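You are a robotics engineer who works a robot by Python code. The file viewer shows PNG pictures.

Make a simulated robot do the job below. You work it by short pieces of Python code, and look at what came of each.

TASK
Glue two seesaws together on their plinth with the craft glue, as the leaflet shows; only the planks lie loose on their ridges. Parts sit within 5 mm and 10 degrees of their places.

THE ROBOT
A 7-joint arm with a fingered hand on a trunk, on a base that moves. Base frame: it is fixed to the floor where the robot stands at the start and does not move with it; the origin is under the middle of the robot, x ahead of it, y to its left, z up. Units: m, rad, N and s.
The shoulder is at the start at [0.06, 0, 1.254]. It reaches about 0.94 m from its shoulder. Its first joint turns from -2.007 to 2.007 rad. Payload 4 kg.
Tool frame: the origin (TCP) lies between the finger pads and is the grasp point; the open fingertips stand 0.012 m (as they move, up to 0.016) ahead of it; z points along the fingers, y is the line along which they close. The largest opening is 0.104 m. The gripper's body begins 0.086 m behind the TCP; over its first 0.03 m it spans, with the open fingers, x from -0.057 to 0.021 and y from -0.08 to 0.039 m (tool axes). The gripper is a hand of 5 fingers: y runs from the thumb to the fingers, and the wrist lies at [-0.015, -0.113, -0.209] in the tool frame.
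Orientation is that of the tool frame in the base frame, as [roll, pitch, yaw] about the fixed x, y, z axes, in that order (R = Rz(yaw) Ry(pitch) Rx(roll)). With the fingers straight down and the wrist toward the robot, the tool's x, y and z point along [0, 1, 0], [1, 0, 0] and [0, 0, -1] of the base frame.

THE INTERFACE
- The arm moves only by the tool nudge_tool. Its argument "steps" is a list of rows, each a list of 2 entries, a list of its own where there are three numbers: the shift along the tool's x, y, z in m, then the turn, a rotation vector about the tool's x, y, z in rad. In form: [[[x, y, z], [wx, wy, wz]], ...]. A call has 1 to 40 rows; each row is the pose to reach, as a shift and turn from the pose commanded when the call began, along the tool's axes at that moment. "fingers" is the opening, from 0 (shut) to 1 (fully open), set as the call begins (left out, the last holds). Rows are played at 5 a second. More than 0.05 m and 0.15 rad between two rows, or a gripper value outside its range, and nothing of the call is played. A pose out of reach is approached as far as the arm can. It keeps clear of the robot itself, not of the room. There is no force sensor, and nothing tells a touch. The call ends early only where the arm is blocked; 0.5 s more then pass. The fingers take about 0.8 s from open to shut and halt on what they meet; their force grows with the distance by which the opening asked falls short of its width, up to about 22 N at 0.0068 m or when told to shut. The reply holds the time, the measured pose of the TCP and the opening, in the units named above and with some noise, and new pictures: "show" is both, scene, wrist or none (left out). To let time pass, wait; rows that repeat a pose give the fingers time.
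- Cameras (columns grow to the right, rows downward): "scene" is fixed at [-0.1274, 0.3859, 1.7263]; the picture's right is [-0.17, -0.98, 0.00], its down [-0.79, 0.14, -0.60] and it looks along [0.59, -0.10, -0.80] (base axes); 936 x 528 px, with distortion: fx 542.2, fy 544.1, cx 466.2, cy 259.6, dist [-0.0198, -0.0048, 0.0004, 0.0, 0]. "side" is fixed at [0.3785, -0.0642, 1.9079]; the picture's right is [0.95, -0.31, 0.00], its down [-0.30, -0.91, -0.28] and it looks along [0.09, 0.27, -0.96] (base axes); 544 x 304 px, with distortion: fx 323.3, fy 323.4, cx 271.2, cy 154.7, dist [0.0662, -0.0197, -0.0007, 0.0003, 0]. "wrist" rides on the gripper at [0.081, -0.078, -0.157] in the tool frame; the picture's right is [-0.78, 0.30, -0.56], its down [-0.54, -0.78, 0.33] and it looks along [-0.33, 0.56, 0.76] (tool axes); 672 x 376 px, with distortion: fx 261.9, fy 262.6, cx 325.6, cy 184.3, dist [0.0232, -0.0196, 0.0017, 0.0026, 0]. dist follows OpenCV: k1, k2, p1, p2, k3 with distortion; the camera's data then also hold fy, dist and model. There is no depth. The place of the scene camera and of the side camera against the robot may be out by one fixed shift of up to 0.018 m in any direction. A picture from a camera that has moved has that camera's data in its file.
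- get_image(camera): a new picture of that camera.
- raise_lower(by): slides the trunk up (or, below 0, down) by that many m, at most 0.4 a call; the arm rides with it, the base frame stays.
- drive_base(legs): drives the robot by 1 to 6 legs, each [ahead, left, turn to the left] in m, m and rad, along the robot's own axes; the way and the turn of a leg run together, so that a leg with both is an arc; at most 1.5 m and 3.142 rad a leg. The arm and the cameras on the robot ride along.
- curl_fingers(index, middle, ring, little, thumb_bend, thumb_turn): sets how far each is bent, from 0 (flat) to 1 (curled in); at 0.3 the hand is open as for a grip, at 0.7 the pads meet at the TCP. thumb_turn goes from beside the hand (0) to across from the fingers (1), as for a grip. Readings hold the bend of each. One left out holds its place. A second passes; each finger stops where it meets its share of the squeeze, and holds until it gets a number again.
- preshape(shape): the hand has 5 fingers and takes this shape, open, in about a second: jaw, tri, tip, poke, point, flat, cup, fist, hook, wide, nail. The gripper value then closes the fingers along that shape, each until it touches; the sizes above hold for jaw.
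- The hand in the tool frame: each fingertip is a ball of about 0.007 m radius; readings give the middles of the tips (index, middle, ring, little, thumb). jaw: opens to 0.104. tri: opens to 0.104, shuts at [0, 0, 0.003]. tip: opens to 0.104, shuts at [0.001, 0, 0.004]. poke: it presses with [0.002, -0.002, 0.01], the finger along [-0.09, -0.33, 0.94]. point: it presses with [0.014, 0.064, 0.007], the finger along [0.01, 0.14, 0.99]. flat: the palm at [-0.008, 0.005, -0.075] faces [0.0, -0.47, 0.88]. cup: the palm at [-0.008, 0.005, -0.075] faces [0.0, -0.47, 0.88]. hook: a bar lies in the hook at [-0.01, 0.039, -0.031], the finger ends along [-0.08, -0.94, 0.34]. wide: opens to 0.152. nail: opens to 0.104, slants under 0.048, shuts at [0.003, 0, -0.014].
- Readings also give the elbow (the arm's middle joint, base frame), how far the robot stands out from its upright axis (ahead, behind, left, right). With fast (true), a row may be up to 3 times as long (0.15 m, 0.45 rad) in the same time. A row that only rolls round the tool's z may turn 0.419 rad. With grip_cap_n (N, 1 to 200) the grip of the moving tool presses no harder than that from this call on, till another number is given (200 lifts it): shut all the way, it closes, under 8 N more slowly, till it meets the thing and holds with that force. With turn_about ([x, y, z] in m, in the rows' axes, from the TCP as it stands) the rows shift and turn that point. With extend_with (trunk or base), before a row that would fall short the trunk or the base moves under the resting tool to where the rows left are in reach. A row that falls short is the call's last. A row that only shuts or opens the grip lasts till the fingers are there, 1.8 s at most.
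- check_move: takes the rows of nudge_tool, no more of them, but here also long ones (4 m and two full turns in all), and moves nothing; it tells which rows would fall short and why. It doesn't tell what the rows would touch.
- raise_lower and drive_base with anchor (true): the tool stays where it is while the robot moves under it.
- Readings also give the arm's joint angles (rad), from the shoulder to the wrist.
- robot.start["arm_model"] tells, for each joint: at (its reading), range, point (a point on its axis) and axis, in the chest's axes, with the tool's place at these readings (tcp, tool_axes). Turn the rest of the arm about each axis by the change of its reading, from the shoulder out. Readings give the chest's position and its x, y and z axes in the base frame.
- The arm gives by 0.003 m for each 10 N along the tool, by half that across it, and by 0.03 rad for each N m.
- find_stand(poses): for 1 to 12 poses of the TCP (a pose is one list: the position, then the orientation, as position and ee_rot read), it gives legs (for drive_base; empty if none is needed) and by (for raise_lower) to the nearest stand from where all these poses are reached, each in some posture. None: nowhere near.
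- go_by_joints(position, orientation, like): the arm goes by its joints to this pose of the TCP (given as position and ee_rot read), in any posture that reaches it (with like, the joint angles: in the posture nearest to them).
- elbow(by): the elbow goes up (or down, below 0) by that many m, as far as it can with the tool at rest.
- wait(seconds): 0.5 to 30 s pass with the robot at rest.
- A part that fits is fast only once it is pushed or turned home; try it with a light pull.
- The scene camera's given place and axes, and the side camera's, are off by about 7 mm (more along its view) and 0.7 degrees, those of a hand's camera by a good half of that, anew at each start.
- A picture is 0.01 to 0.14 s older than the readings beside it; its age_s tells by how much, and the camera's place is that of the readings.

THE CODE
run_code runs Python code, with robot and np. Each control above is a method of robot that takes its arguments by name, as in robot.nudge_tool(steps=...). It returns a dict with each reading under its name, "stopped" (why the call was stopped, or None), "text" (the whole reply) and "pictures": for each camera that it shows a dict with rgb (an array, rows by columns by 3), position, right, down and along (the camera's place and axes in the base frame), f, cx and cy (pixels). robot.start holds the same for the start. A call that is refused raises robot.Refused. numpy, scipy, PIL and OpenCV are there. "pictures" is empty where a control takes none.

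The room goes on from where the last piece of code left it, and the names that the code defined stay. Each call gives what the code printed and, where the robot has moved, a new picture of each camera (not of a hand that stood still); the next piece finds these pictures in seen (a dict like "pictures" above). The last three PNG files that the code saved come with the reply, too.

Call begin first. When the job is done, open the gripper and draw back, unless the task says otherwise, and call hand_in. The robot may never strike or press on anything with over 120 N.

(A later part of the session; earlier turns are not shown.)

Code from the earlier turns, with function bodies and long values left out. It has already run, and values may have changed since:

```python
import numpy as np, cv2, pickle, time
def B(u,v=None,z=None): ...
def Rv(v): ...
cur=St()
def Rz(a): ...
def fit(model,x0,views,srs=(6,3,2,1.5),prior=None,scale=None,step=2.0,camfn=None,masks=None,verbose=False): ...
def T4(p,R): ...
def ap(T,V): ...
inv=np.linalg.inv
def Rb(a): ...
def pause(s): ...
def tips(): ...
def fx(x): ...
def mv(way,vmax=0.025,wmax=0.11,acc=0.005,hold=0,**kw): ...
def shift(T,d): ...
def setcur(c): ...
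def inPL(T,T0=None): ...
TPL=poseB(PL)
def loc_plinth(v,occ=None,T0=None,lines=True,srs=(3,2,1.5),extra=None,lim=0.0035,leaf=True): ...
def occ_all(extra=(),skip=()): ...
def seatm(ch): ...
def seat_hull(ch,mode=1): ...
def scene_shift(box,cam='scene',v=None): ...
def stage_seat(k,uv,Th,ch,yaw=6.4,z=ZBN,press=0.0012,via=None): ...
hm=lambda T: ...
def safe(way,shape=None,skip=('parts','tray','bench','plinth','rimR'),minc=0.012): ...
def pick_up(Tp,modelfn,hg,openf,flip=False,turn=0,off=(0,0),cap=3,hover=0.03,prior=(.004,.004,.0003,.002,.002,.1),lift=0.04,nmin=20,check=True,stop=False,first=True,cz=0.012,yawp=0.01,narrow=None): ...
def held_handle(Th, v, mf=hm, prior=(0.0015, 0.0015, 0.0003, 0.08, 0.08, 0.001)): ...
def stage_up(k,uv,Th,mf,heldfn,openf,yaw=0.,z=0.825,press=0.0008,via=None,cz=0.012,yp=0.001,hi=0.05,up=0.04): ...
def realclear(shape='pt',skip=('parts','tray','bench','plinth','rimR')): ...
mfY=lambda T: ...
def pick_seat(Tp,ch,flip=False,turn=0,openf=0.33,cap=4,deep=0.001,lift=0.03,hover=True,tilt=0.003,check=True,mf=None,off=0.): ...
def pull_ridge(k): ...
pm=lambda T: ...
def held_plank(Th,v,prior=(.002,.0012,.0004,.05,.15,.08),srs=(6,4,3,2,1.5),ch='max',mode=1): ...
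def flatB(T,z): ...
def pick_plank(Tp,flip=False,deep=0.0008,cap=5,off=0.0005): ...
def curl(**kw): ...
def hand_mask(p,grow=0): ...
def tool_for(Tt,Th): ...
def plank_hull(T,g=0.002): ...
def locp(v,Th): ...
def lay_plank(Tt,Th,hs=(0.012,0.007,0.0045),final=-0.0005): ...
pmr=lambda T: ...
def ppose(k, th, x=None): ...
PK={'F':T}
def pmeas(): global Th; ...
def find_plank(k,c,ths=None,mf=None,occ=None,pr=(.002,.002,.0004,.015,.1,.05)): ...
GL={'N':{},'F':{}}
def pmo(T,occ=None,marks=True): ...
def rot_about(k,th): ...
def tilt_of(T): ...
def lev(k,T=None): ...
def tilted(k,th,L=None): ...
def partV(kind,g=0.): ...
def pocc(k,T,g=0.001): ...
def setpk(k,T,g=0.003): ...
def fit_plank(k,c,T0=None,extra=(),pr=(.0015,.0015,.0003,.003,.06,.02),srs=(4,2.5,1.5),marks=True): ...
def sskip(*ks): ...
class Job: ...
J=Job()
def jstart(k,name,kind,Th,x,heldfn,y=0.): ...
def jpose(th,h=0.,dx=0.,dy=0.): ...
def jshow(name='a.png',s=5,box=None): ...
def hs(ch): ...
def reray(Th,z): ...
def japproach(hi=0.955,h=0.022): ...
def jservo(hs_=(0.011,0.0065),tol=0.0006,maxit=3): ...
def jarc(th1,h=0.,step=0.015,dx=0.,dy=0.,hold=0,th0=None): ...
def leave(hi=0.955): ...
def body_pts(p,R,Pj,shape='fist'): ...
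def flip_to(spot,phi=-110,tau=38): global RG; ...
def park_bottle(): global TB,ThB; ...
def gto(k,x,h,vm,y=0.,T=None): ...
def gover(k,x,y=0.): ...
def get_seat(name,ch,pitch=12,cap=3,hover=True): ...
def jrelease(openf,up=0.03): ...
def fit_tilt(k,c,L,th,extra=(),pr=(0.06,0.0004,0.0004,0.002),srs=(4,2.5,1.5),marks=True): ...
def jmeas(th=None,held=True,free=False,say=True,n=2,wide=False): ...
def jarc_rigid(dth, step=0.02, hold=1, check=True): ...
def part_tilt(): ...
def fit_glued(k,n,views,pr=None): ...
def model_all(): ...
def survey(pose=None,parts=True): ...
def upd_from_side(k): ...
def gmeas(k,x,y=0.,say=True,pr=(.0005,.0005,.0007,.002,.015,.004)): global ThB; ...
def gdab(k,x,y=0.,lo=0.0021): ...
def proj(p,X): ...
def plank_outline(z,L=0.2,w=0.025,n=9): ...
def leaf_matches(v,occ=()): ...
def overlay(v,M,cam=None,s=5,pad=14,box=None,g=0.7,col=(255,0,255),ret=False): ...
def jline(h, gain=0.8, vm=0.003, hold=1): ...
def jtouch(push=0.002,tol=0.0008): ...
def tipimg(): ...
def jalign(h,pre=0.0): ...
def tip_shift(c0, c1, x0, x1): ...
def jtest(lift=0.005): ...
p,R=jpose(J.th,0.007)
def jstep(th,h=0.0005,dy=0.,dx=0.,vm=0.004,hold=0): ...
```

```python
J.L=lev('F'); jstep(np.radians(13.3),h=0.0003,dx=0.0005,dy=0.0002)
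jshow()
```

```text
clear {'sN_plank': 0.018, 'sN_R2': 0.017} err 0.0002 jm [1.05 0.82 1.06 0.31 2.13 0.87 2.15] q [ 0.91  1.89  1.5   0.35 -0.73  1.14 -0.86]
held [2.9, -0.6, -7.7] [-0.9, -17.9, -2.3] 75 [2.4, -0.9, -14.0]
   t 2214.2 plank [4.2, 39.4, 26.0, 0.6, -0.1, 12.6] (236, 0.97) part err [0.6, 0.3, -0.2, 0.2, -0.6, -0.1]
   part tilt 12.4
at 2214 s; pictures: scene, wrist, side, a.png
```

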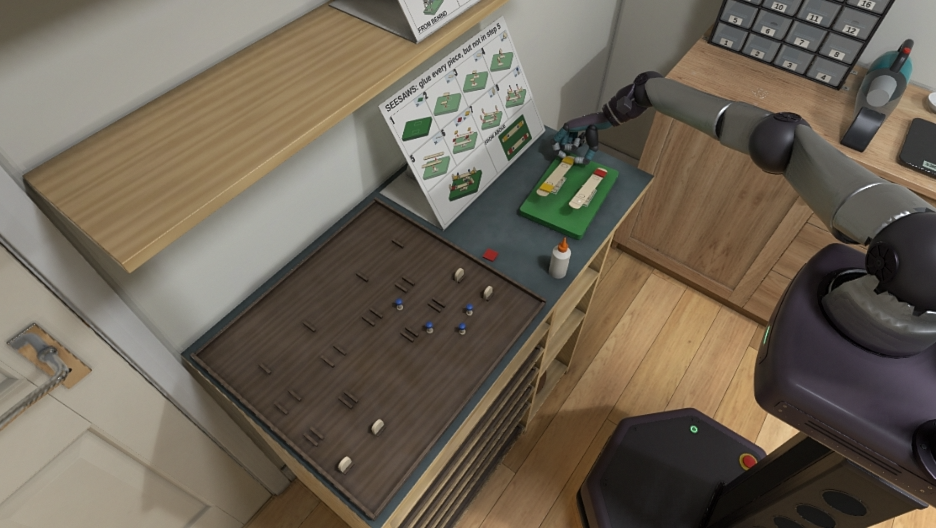

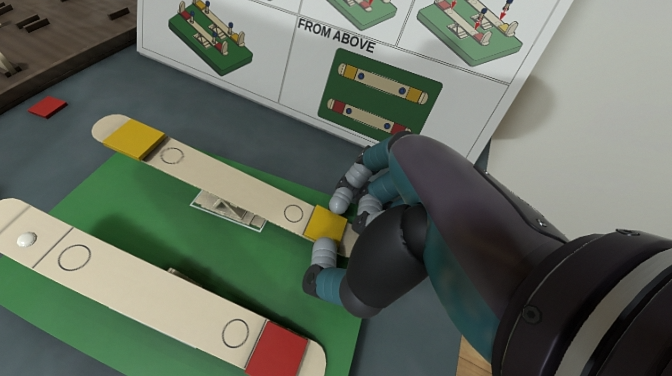

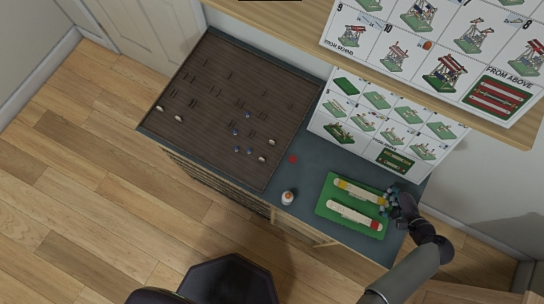

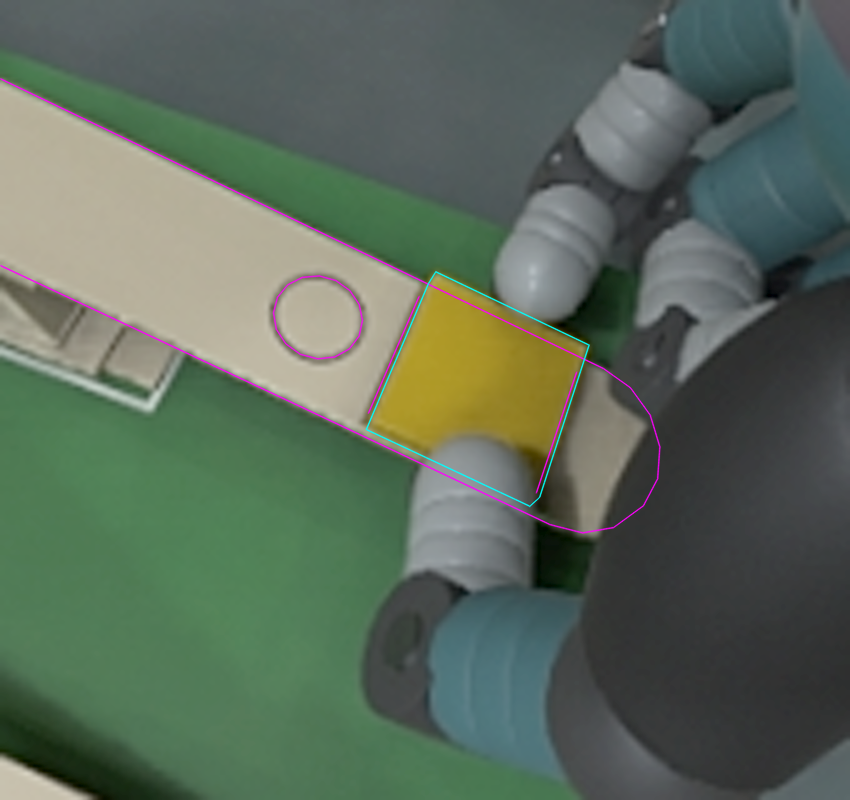

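```python
n=PK['F'][:3,2]; mv([(cur.p-n*0.0026,None,0.002)],hold=2); jmeas(th=np.radians(13.6)); print(np.round(cur.dev*1000,1), tips()); J.t0=cur.t
jshow()
```

```text
held [2.9, -0.4, -7.7] [-1.2, -17.6, -2.4] 74 [2.4, -1.3, -14.2]
   t 2215.0 plank [4.1, 39.7, 26.0, 0.3, -0.3, 13.9] (244, 0.98) part err [0.8, 0.5, -0.6, 0.4, -0.7, -1.2]
[0.3 0.3 0.7] [[2.5, 16.4, -13.1], [2.2, -19.0, -15.3]]
at 2215 s; pictures: scene, wrist, side, a.png
```

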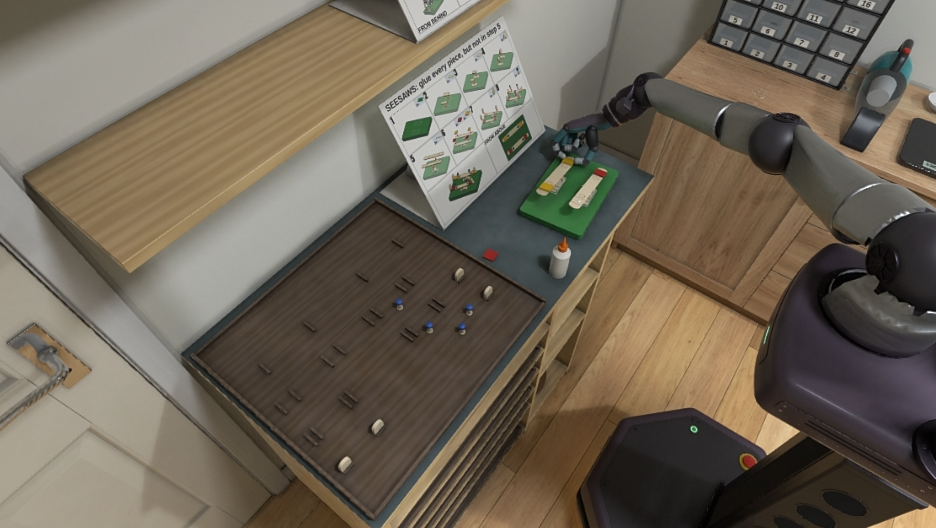

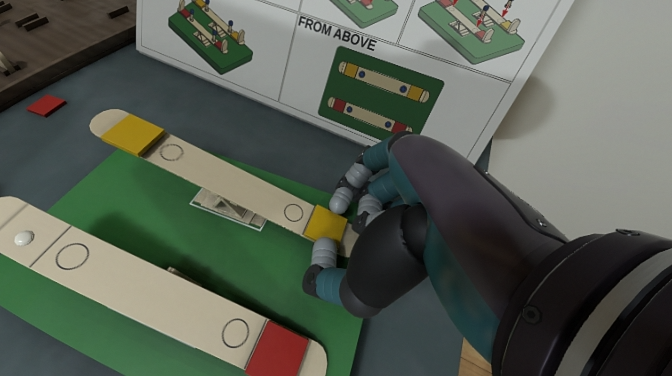

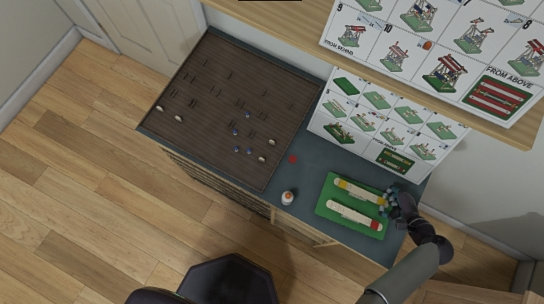

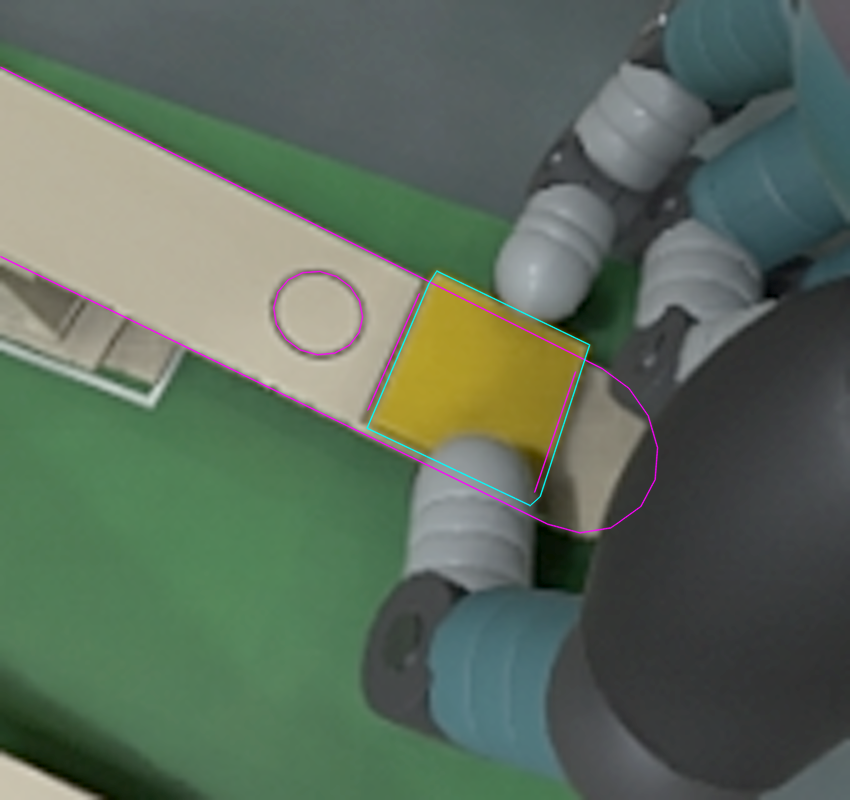

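```python
pause(10); jmeas(th=np.radians(13.8))
n=PK['F'][:3,2]; mv([(cur.p+n*0.0016,None,0.002)],hold=1); jmeas()
th=J.th; jarc_rigid(-0.12,step=0.025,hold=0); jmeas(th=th-0.12,wide=True)
th=J.th; jarc_rigid(-th,step=0.025,hold=1); jmeas(th=0,wide=True)
jshow()
```

```text
held [2.8, -0.3, -7.7] [-1.1, -17.1, -2.4] 73 [2.4, -1.3, -14.2]
   t 2225.0 plank [4.0, 39.6, 25.9, 0.4, -0.3, 14.0] (245, 0.98) part err [0.9, 0.4, -0.6, 0.3, -0.6, -0.7]
held [2.8, -0.3, -7.7] [-1.6, -17.2, -2.5] 72 [2.4, -1.3, -14.2]
   t 2225.5 plank [4.1, 39.6, 25.9, 0.4, -0.2, 13.9] (244, 0.98) part err [0.8, 0.6, -0.6, 0.3, -1.2, -0.7]
clear {'sN_plank': 0.019, 'sN_R2': 0.018} err 0.0001 jm [0.94 0.83 1.1  0.42 2.05 0.94 2.18] q [ 1.02  1.84  1.42  0.6  -0.81  0.97 -0.77]
held [2.9, -0.4, -7.7] [-1.1, -18.3, -2.3] 73 [2.4, -1.3, -14.2]
   t 2226.9 plank [3.3, 40.1, 26.1, 0.4, -0.1, 6.0] (231, 0.98) part err [0.8, 0.3, -0.5, 0.4, -0.7, -0.8]
clear {'sN_plank': 0.027, 'sN_R2': 0.025} err 0.0 jm [0.89 0.89 1.17 0.63 1.98 1.08 2.26] q [ 1.07  1.79  1.35  0.76 -0.88  0.85 -0.69]
held [2.8, -0.4, -7.7] [-1.0, -17.6, -2.3] 74 [2.4, -1.3, -14.2]
   t 2228.3 plank [3.2, 40.1, 26.5, 0.5, 0.1, 1.0] (236, 0.98) part err [0.9, -0.2, 0.7, 0.2, -0.7, -0.8]
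at 2228 s; pictures: scene, wrist, side, a.png
```

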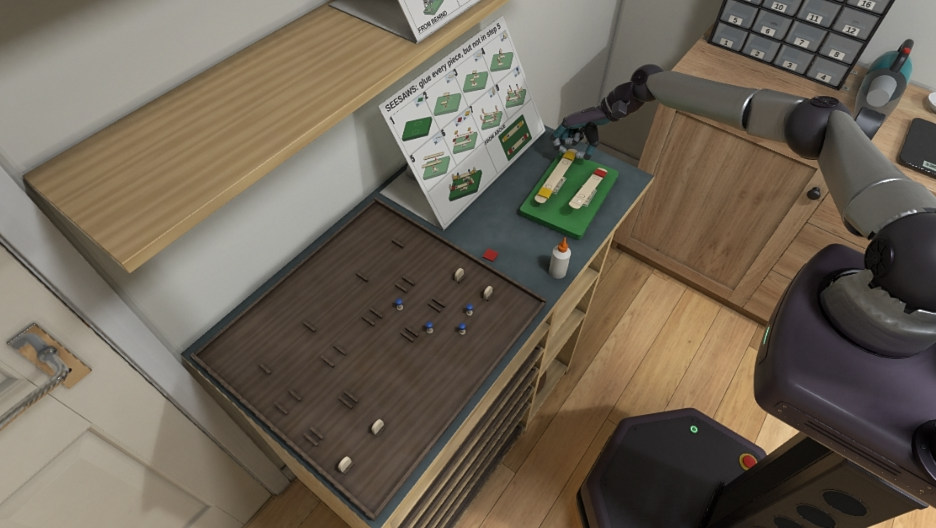

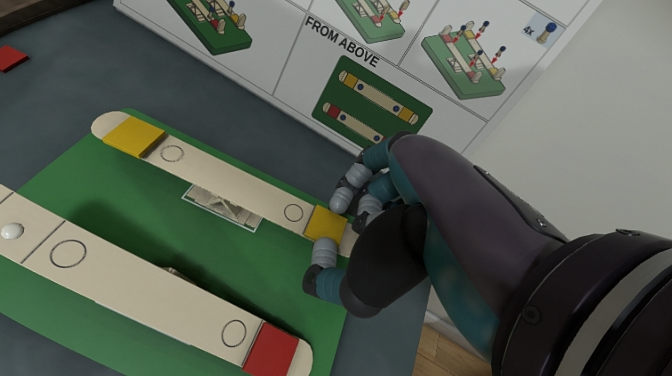

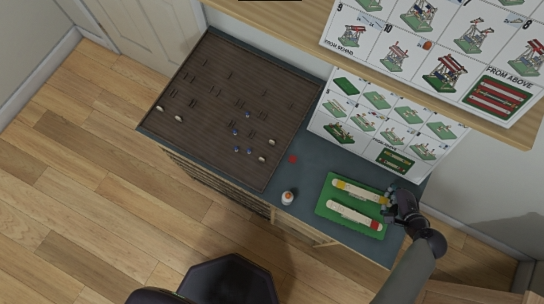

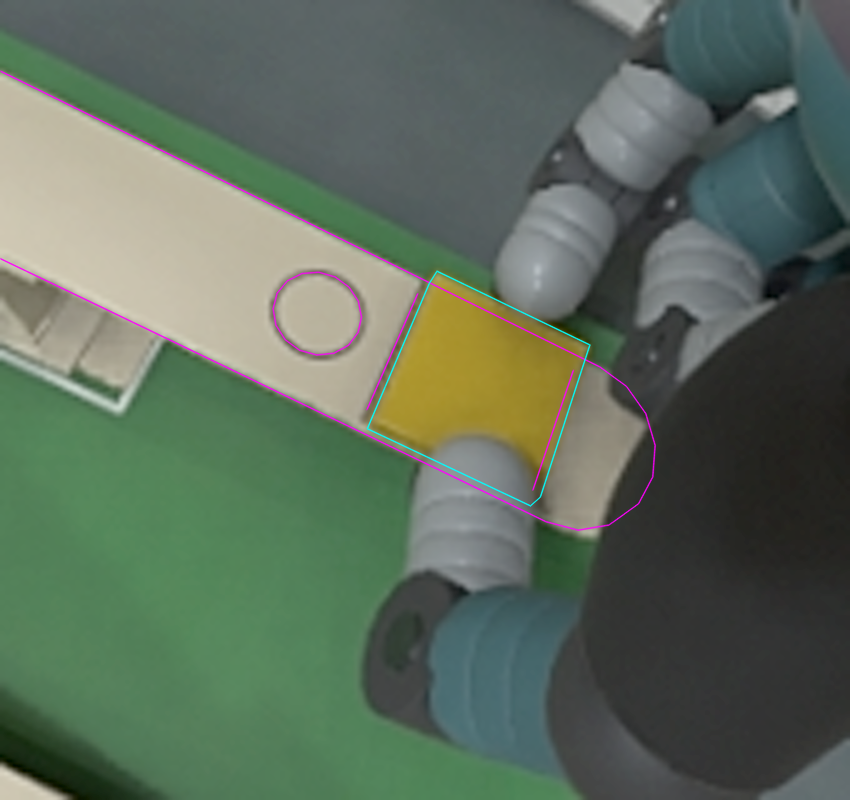

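```python
def jtrue(k,xy,yaw=0.,th=0.,gain=1.0,vm=0.002):
    # move the hand so that the plank (fixed to the held part) comes to the wanted pose
    Tw=rot_about(k,th)@shift(TPL,[xy[0]/1000,xy[1]/1000,0.0261])@T4([0,0,0],Rz(yaw)); Tn=PK[k]
    x=inPL(Tn); dyaw=yaw-x[3]; Pp=ap(Tn@J.rel,[[0,0,0]])[0]; Pw=ap(Tw@J.rel,[[0,0,0]])[0]
    Rw=Rv(TPL[:3,2]*np.radians(dyaw)*gain)@Rv(TPL[:3,1]*(th-tilt_of(Tn))*gain)
    T=T4(Pp+(Pw-Pp)*gain-Rw@Pp,Rw)@T4(cur.p,cur.R); way=[(T[:3,3],T[:3,:3],vm)]; safe(way,skip=sskip(k),minc=0.0); mv(way,hold=1,wmax=0.03); J.L=shift(TPL,[xy[0]/1000,xy[1]/1000,0.0261]); return jmeas(th=th,wide=True)
c0=J.c; tip_shift.T=PK['F'].copy(); jtrue('F',(1.5,38.1)); print(tip_shift(c0,J.c,0.0705-0.034,0.0705-0.014))
jshow()
```

```text
clear {'sN_plank': 0.03, 'sN_R2': 0.028} err 0.0002 jm [0.86 0.92 1.2  0.75 1.93 1.16 2.34] q [ 1.1   1.78  1.36  0.81 -0.93  0.83 -0.65]
held [2.8, -0.5, -7.7] [-0.6, -17.7, -2.3] 73 [2.4, -1.3, -14.2]
   t 2230.4 plank [2.2, 37.9, 26.3, -0.3, 0.1, -0.5] (223, 0.98) part err [0.9, 0.5, -0.6, 0.5, -0.2, -0.5]
[-0.02  0.04  1.  ]
at 2230 s; pictures: scene, wrist, side, a.png
```

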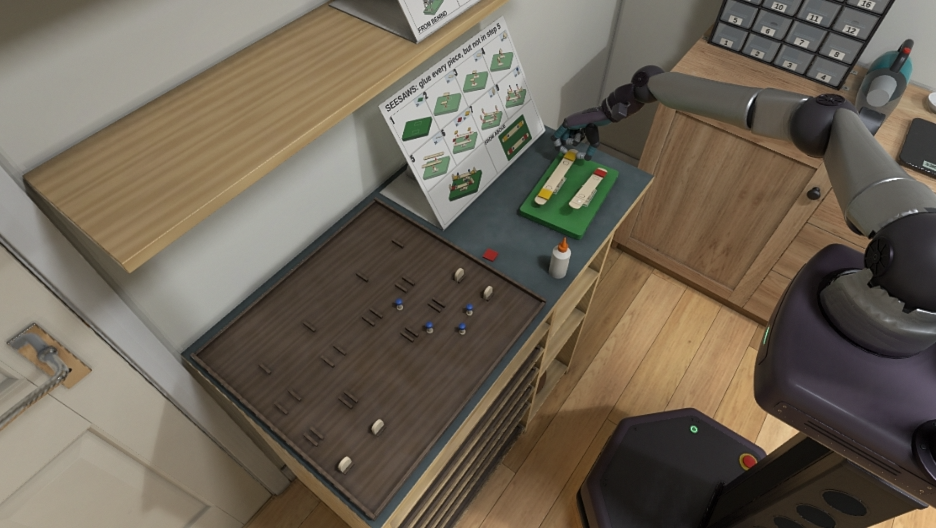

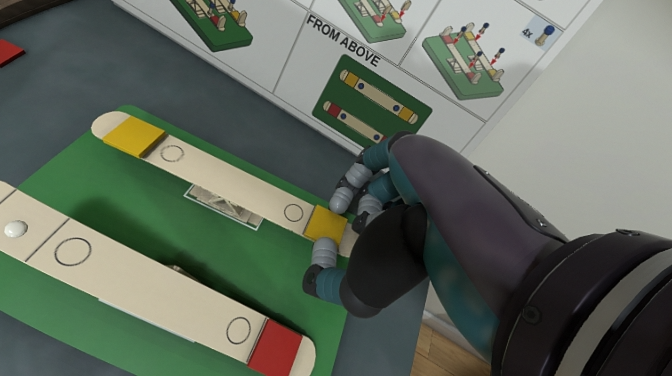

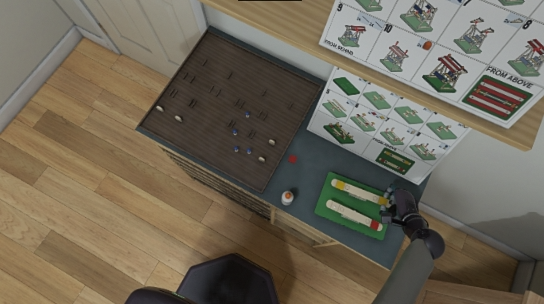

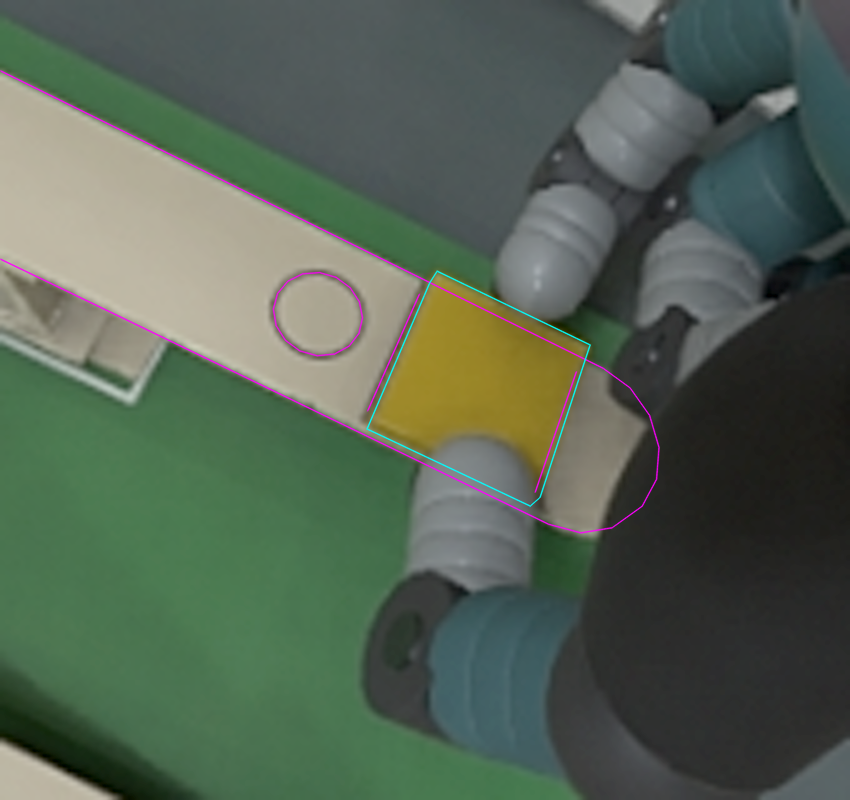

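```python
v=jrelease(0.36); print(GL['F'].keys(), cur.t)
c=loc_plinth(v,occ=occ_all()); setcur(c); T=fit_plank('F',c,pr=(.003,.002,.0003,.003,.1,.04),srs=(7,4,2.5,1.5)); print(inPL(T),fit.n,fit.inl); setpk('F',T)
way=leave(0.955)+[(B(0.30,0.57,0.955),Rb(96.4))]; safe(way,minc=0.004); mv(way,vmax=0.035,wmax=0.14)
Th=get_seat('R1','red',pitch=0,cap=4); print(cur.t)
```

```text
dict_keys(['Y1', 'Y2']) 2233.6
[2.2, 38.4, 26.4, -0.6, 0.1, 0.1] 211 0.981042654028436
clear {'sN_plank': 0.078, 'sN_R2': 0.074, 'sF_plank': 0.053, 'sF_Y2': 0.049} err 0.0001 jm [0.81 1.01 1.19 0.83 1.3  1.08 2.04] q [ 0.59  1.06  0.63  1.55 -1.56  0.24  0.96]
clear {'bottle': 0.029} err 0.0002 jm [1.33 1.28 1.8  1.05 0.59 1.57 1.53] q [ 0.56  1.43  0.77  1.49 -2.28  0.44  1.47]
hover [0.2276, 0.5571, 0.8235, 7.7, 0.0, 0.1] 80 0.09
down [ 1.4 -0.1  2.8]
w 0.0224 0.0193 [[2.8, 17.2, -12.9], [2.6, -19.5, -14.7]]
held [ 4.7 -1.5 -8.8] [ -0.6 -11.5   0.8] 78 0.09 1.0 s -0.023 mid [  2.7  -1.2 -13.8]
2246.7
at 2247 s; pictures: scene, wrist, side
```

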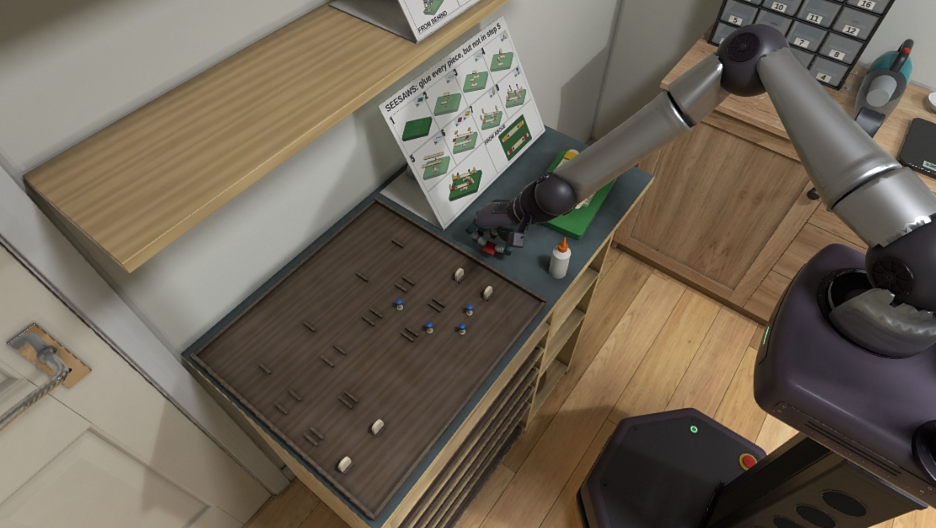

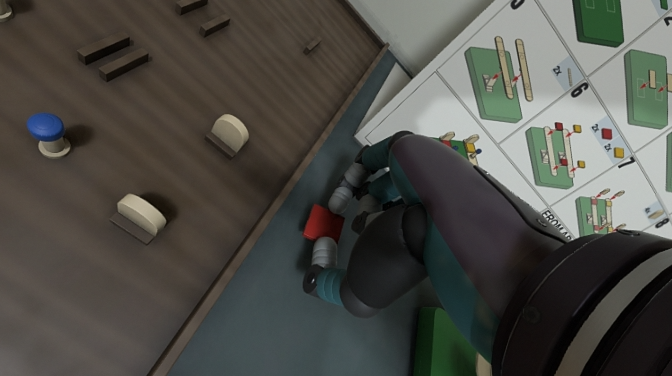

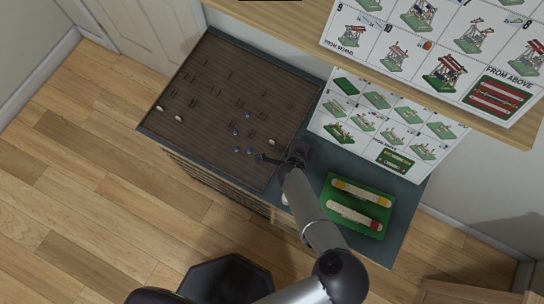

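```python
jstart('N','R1','seat',Th,-0.0705,hs('red')); japproach(0.955); jservo(maxit=1); jalign(0.0045,0.02); jshow()
```

```text
clear {'bottle': 0.052, 'sF_plank': 0.052, 'sF_Y1': 0.047, 'sF_Y2': 0.078} err 0.0002 jm [0.55 1.06 1.3  0.98 0.69 1.37 1.59] q [ 1.37  1.64  1.19  1.51 -1.04  0.55 -0.17]
held [5.1, -2.0, -8.7] [-0.4, -18.0, -2.4] 75 [2.9, -1.9, -14.0]
   t 2252.4 plank [4.7, -38.6, 26.0, -0.3, -0.2, 13.8] (76, 1.0) part err [0.0, 0.8, 22.8, -3.1, -0.1, -6.5]
held [5.2, -1.9, -8.8] [-1.5, -18.8, -2.7] 75 [2.9, -1.9, -14.0]
   t 2254.5 plank [5.0, -38.5, 25.9, -0.3, -0.2, 13.8] (41, 1.0) part err [0.5, -0.6, 10.8, -0.4, -1.1, -0.9]
held [5.2, -1.9, -8.8] [-1.9, -19.0, -2.6] 76 [3.0, -1.4, -13.4]
   t 2255.3 plank [4.8, -38.6, 25.9, -0.4, -0.2, 13.8] (38, 0.97) part err [-2.1, 0.9, 7.2, 0.1, -0.4, -0.3]
held [5.3, -2.3, -8.8] [-2.2, -19.2, -0.6] 77 [2.7, -1.4, -13.3]
   t 2255.9 plank [4.7, -38.4, 26.0, -0.4, -0.2, 13.8] (24, 0.92) part err [-1.5, 0.1, 6.7, 2.2, 0.0, -0.3]
held [5.3, -2.4, -8.8] [-1.5, -19.2, -0.4] 77 [2.7, -1.4, -13.3]
   t 2256.8 plank [4.5, -38.3, 26.0, -0.4, -0.2, 13.8] (28, 0.96) part err [0.2, -0.4, 4.8, 0.4, 0.6, -1.1]
at 2257 s; pictures: scene, wrist, side, a.png
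```

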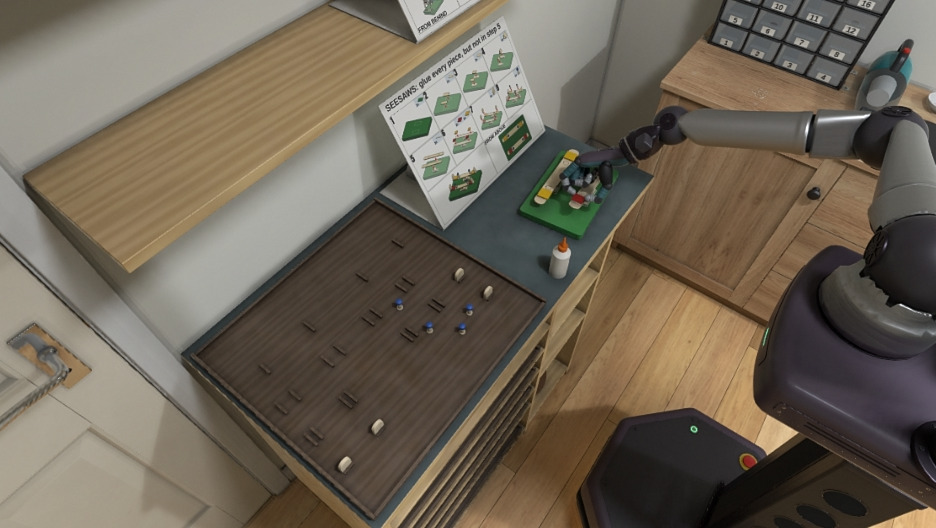

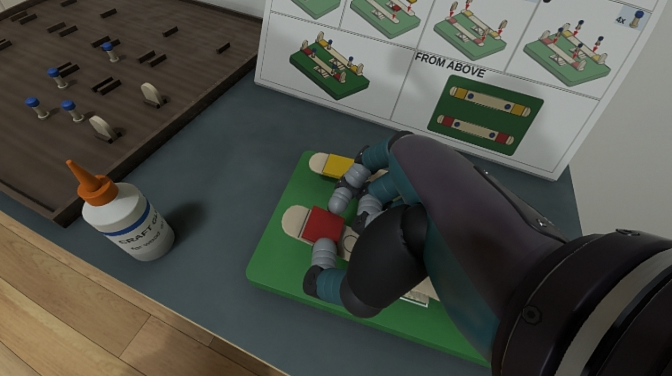

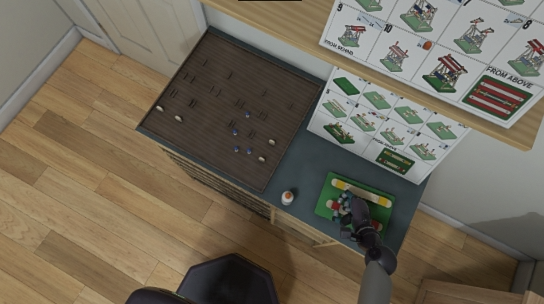

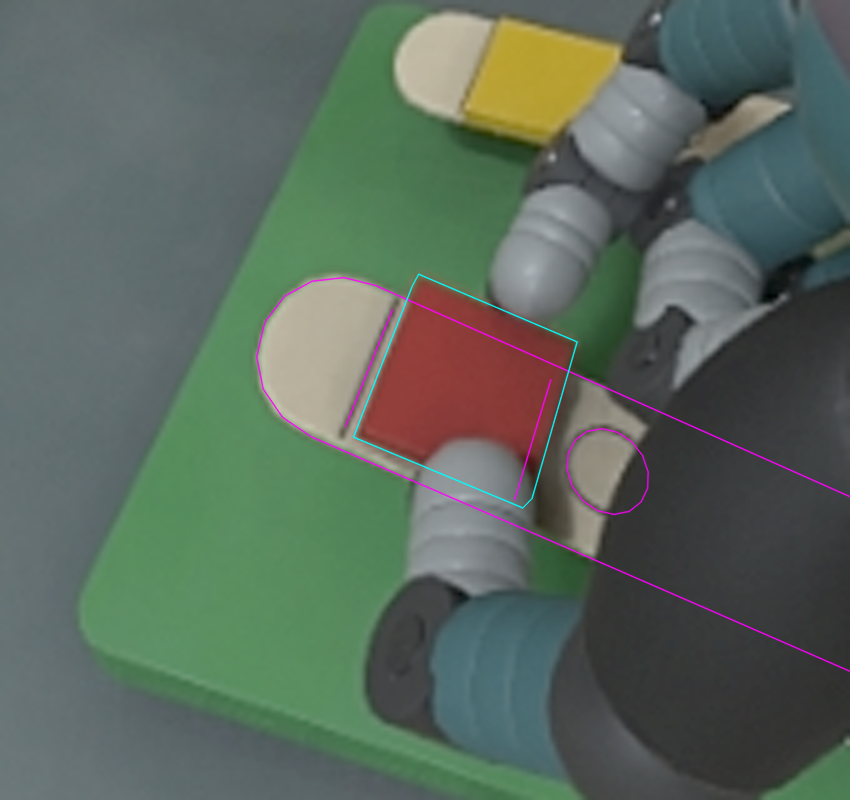

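```python
jtouch(push=0.001)
for d in (-0.13,-0.13):
    th=J.th; jarc_rigid(d,step=0.03,hold=0); jmeas(th=part_tilt(),wide=True); print('   part tilt',np.degrees(part_tilt()))
    if np.hypot(*J.e[:2,3])>0.003: break
jshow()
```

```text
held [5.3, -2.9, -8.8] [1.5, -19.1, 0.6] 78 [2.7, -1.4, -13.3]
   t 2257.5 plank [4.4, -38.8, 26.0, -0.3, -0.2, 13.8] (27, 0.96) part err [-0.1, -0.4, 1.9, 0.6, 3.7, -1.0]
held [5.3, -2.6, -8.8] [0.5, -19.1, 0.2] 77 [2.7, -1.4, -13.3]
   t 2260.7 plank [4.6, -38.5, 26.0, -0.4, -0.2, 12.5] (26, 0.96) part err [0.2, 1.0, 0.7, 0.4, 2.6, 0.3]
clear {'sF_plank': 0.026, 'sF_Y1': 0.021, 'sF_Y2': 0.062} err 0.0 jm [0.58 0.96 1.35 1.16 1.82 1.43 2.7 ] q [ 1.35  1.69  1.16  1.49 -1.04  0.49 -0.23]
held [5.5, -2.2, -8.8] [-0.7, -19.8, -0.4] 83 [3.0, -0.8, -13.6]
   t 2265.0 plank [3.8, -38.6, 26.1, -0.4, -0.1, 5.2] (30, 0.9) part err [0.1, 1.4, 1.1, -0.1, 1.4, -0.4]
   part tilt 6.230429516492269
clear {'sF_plank': 0.02, 'sF_Y1': 0.016, 'sF_Y2': 0.067} err 0.0001 jm [0.61 1.05 1.44 1.09 1.7  1.57 2.82] q [ 1.29  1.57  1.03  1.56 -1.16  0.33 -0.07]
held [5.0, -2.3, -8.9] [-0.8, -21.3, -0.2] 83 [2.6, -0.9, -13.8]
   t 2269.0 plank [2.8, -38.8, 26.2, -0.3, 0.0, -3.4] (30, 0.9) part err [2.1, 0.8, 3.2, 0.1, 1.3, -0.8]
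   part tilt -0.5761604578471948
at 2270 s; pictures: scene, wrist, side, a.png
```

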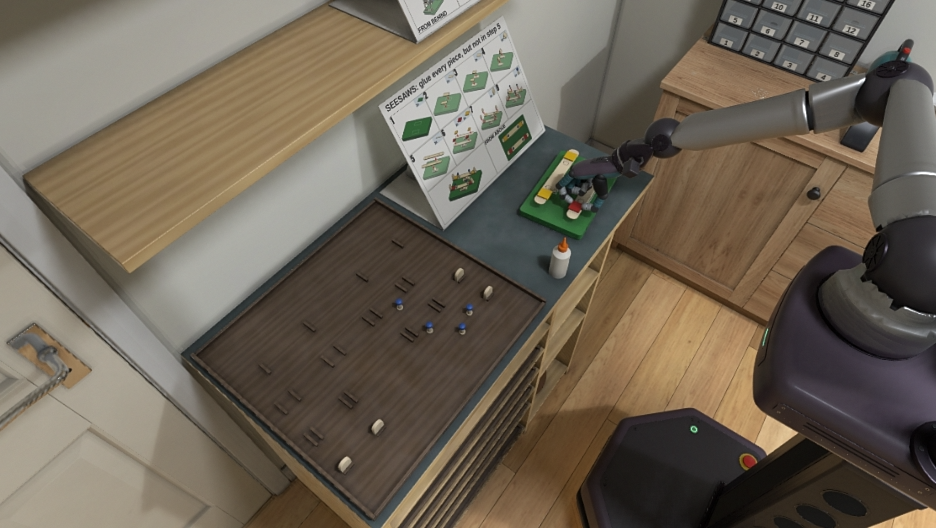

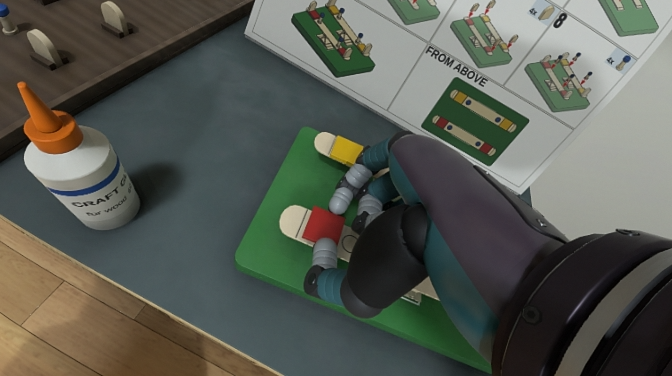

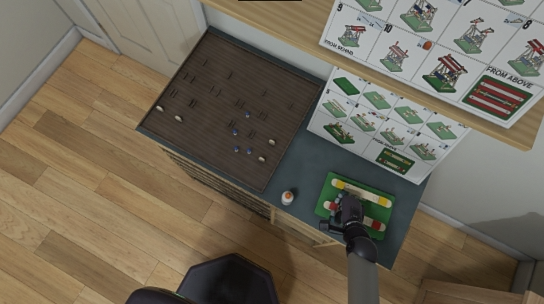

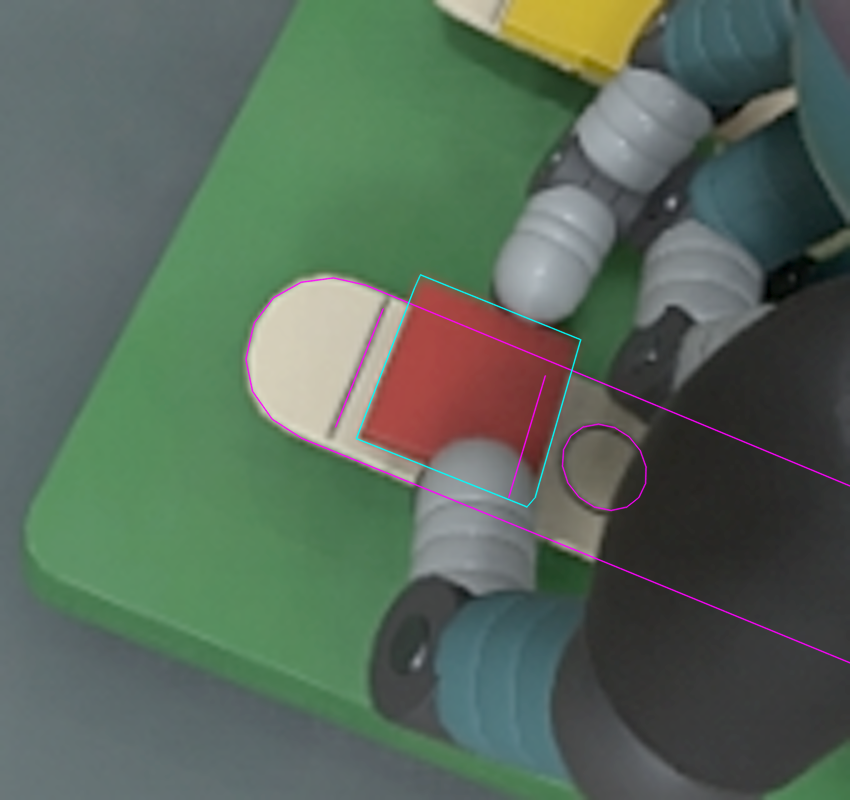

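```python
def jcontact(c=None,gap=0.0004,say=True,srs=(5,3,2,1.5)):
    # plank pose with the held part lying on it: tilt from the part's height, slide from the picture
    k=J.k; c=c or J.c; Tp=c['T']@J.Th; hull=ap(Tp,partV(J.kind,0.0015)); L=J.L; th=J.th
    for it in range(3):
        for j in range(3):
            e=inv(tilted(k,th,L)@J.rel)@Tp; th=th-J.s*(e[2,3]-gap)/abs(J.rel[0,3])
        T=fit_tilt(k,c,L,th,[hull],pr=(0.0005,0.003,0.0012,0.02),srs=srs); th=tilt_of(T); L=lev(k,T)
    J.n=(fit.n,round(fit.inl,2)); setpk(k,T); J.th=th; J.L=L; J.e=inv(T@J.rel)@Tp; J.err=inPL(Tp,T@J.rel)
    if say: print('   contact: t %.1f'%cur.t,'plank',inPL(T),J.n,'part err',J.err)
jcontact(); jshow()
```

```text
contact: t 2269.0 plank [3.0, -39.0, 26.1, 0.8, -0.0, -0.9] (32, 0.97) part err [1.8, 2.3, 0.4, -1.0, 1.3, -3.2]
at 2270 s; pictures: a.png
```

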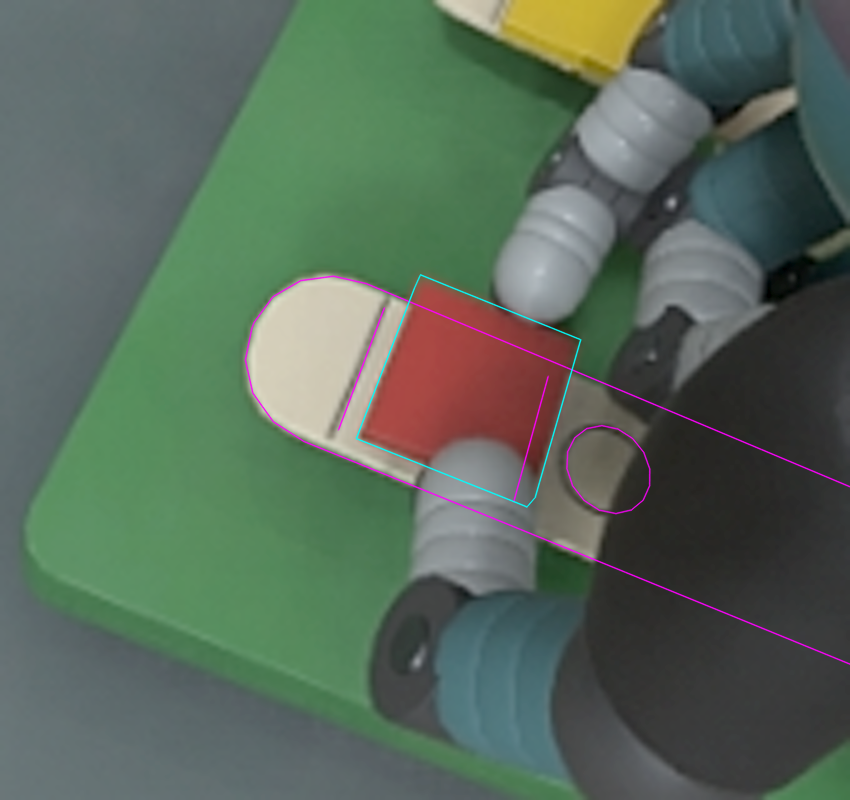

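```python
def jstep(th,h=0.0005,dy=0.,dx=0.,vm=0.005,hold=0):
    p,R=jpose(th,h,dx,dy); way=[(p,R,vm)]; safe(way,skip=sskip(J.k),minc=0.0); mv(way,hold=hold,wmax=0.06); jmeas(th=th,wide=True); print('   part tilt %.1f'%np.degrees(part_tilt()))
J.L=shift(TPL,[0.0029,-0.0388,0.0261]); jstep(np.radians(-6.5),dx=-0.0005,dy=-0.0005)
J.L=lev('N'); jstep(np.radians(-11),dx=-0.0005,dy=-0.0003)
jshow()
```

```text
clear {'sF_plank': 0.018, 'sF_Y1': 0.015, 'sF_Y2': 0.071} err 0.0 jm [0.68 1.17 1.57 1.07 1.67 1.71 2.96] q [ 1.24  1.51  0.96  1.58 -1.19  0.27  0.01]
held [5.4, -1.9, -8.6] [-1.7, -21.3, -2.4] 80 [2.9, -0.6, -14.2]
   t 2274.9 plank [1.1, -39.3, 26.1, 0.1, 0.1, -8.0] (29, 0.83) part err [0.6, 0.6, 1.8, -2.2, -1.3, 1.4]
   part tilt -6.3
clear {'sF_plank': 0.017, 'sF_Y1': 0.015, 'sF_Y2': 0.075} err 0.0001 jm [0.77 1.26 1.7  1.05 1.6  1.83 2.93] q [ 1.18  1.44  0.86  1.6  -1.26  0.17  0.07]
held [5.2, -2.0, -8.9] [-2.6, -21.6, -1.6] 82 [2.4, -0.9, -14.4]
   t 2279.9 plank [-0.1, -39.8, 25.9, 0.2, 0.1, -13.5] (29, 0.97) part err [1.3, 0.4, 3.1, 1.0, -0.7, 2.1]
   part tilt -10.8
at 2281 s; pictures: scene, wrist, side, a.png
```

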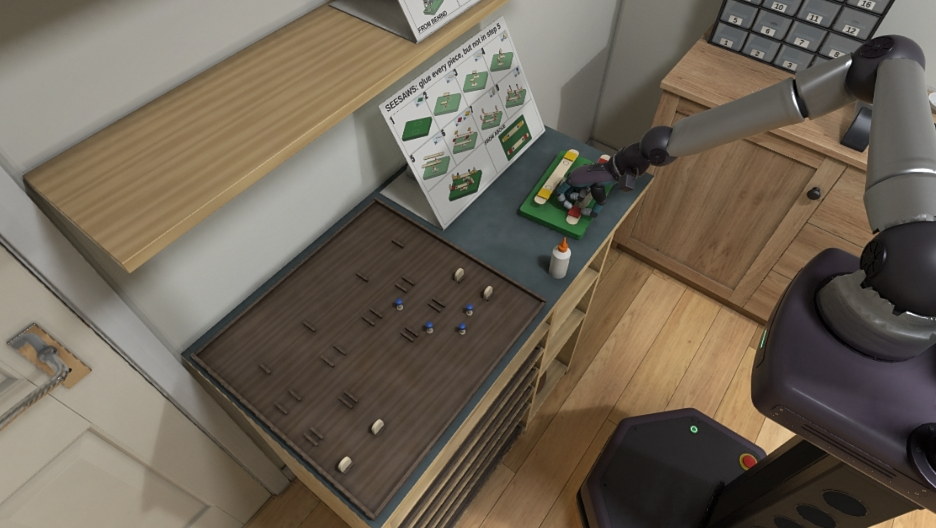

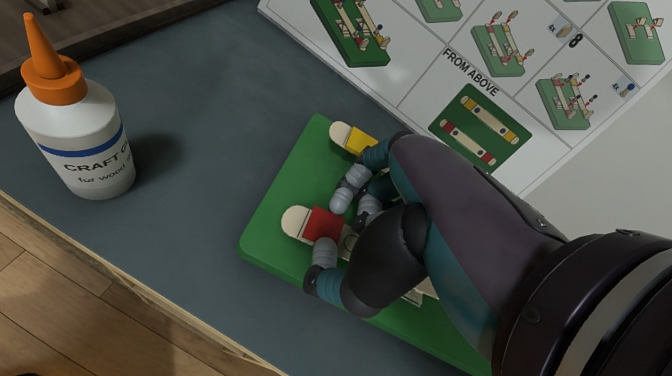

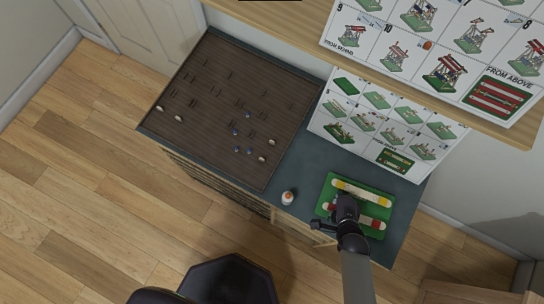

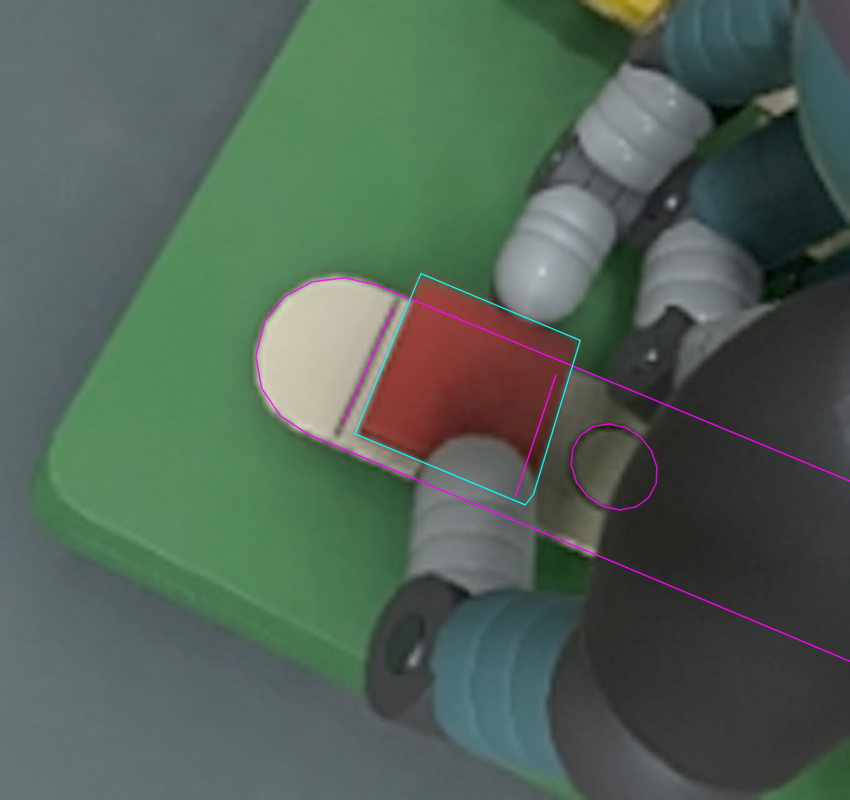

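```python
Tt=J.c['T']; ft=np.array(cur.r['fingertips']); print(np.round(ap(inv(PK['N'])@Tt,ft)*1000,1)); print(np.round(ft*1000,1))
jcontact(); 
s=seen['scene']; P=ap(PK['N'],[[0.09,0,0]])[0]
M=pmo(tilted('N',np.radians(-13.5),J.L))+[dict(m,col=(0,255,255)) for m in pmo(tilted('N',np.radians(-11),J.L))]
```

```text
[[-66.   19.6  11. ]
 [-38.5  -0.8  44.3]
 [-20.1  -2.2  43.5]
 [ -6.9  -4.6  43.5]
 [-62.9 -16.6  11.2]]
[[  3.   17.2 -13.3]
 [ -7.8  -2.8 -55.3]
 [-24.9  -4.8 -62. ]
 [-36.9  -7.7 -67.4]
 [  1.9 -19.1 -15.5]]
   contact: t 2279.9 plank [0.3, -40.1, 26.0, 1.2, -0.1, -11.3] (30, 0.97) part err [0.7, 2.0, 0.4, -0.1, -0.7, -0.1]
at 2281 s; pictures: none, as the robot has not moved
```

```python
p,R=jpose(np.radians(-13.0),0.0005,0,0.0002); mv([(p,R,0.004)],wmax=0.06); jmeas(th=np.radians(-13.3),wide=True); print(np.degrees(part_tilt())); jcontact(); jshow()
```

```text
held [5.2, -1.8, -8.8] [-2.9, -21.9, -1.7] 82 [3.1, -0.9, -14.4]
   t 2285.1 plank [0.1, -40.3, 26.0, 1.2, -0.2, -13.2] (27, 0.96) part err [0.4, 0.7, 1.5, -0.3, -0.3, 0.1]
-11.715023742895552
   contact: t 2285.1 plank [0.2, -40.4, 26.0, 1.6, -0.2, -12.3] (27, 0.96) part err [0.2, 1.4, 0.4, -0.7, -0.3, -0.8]
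at 2286 s; pictures: scene, wrist, side, a.png
```

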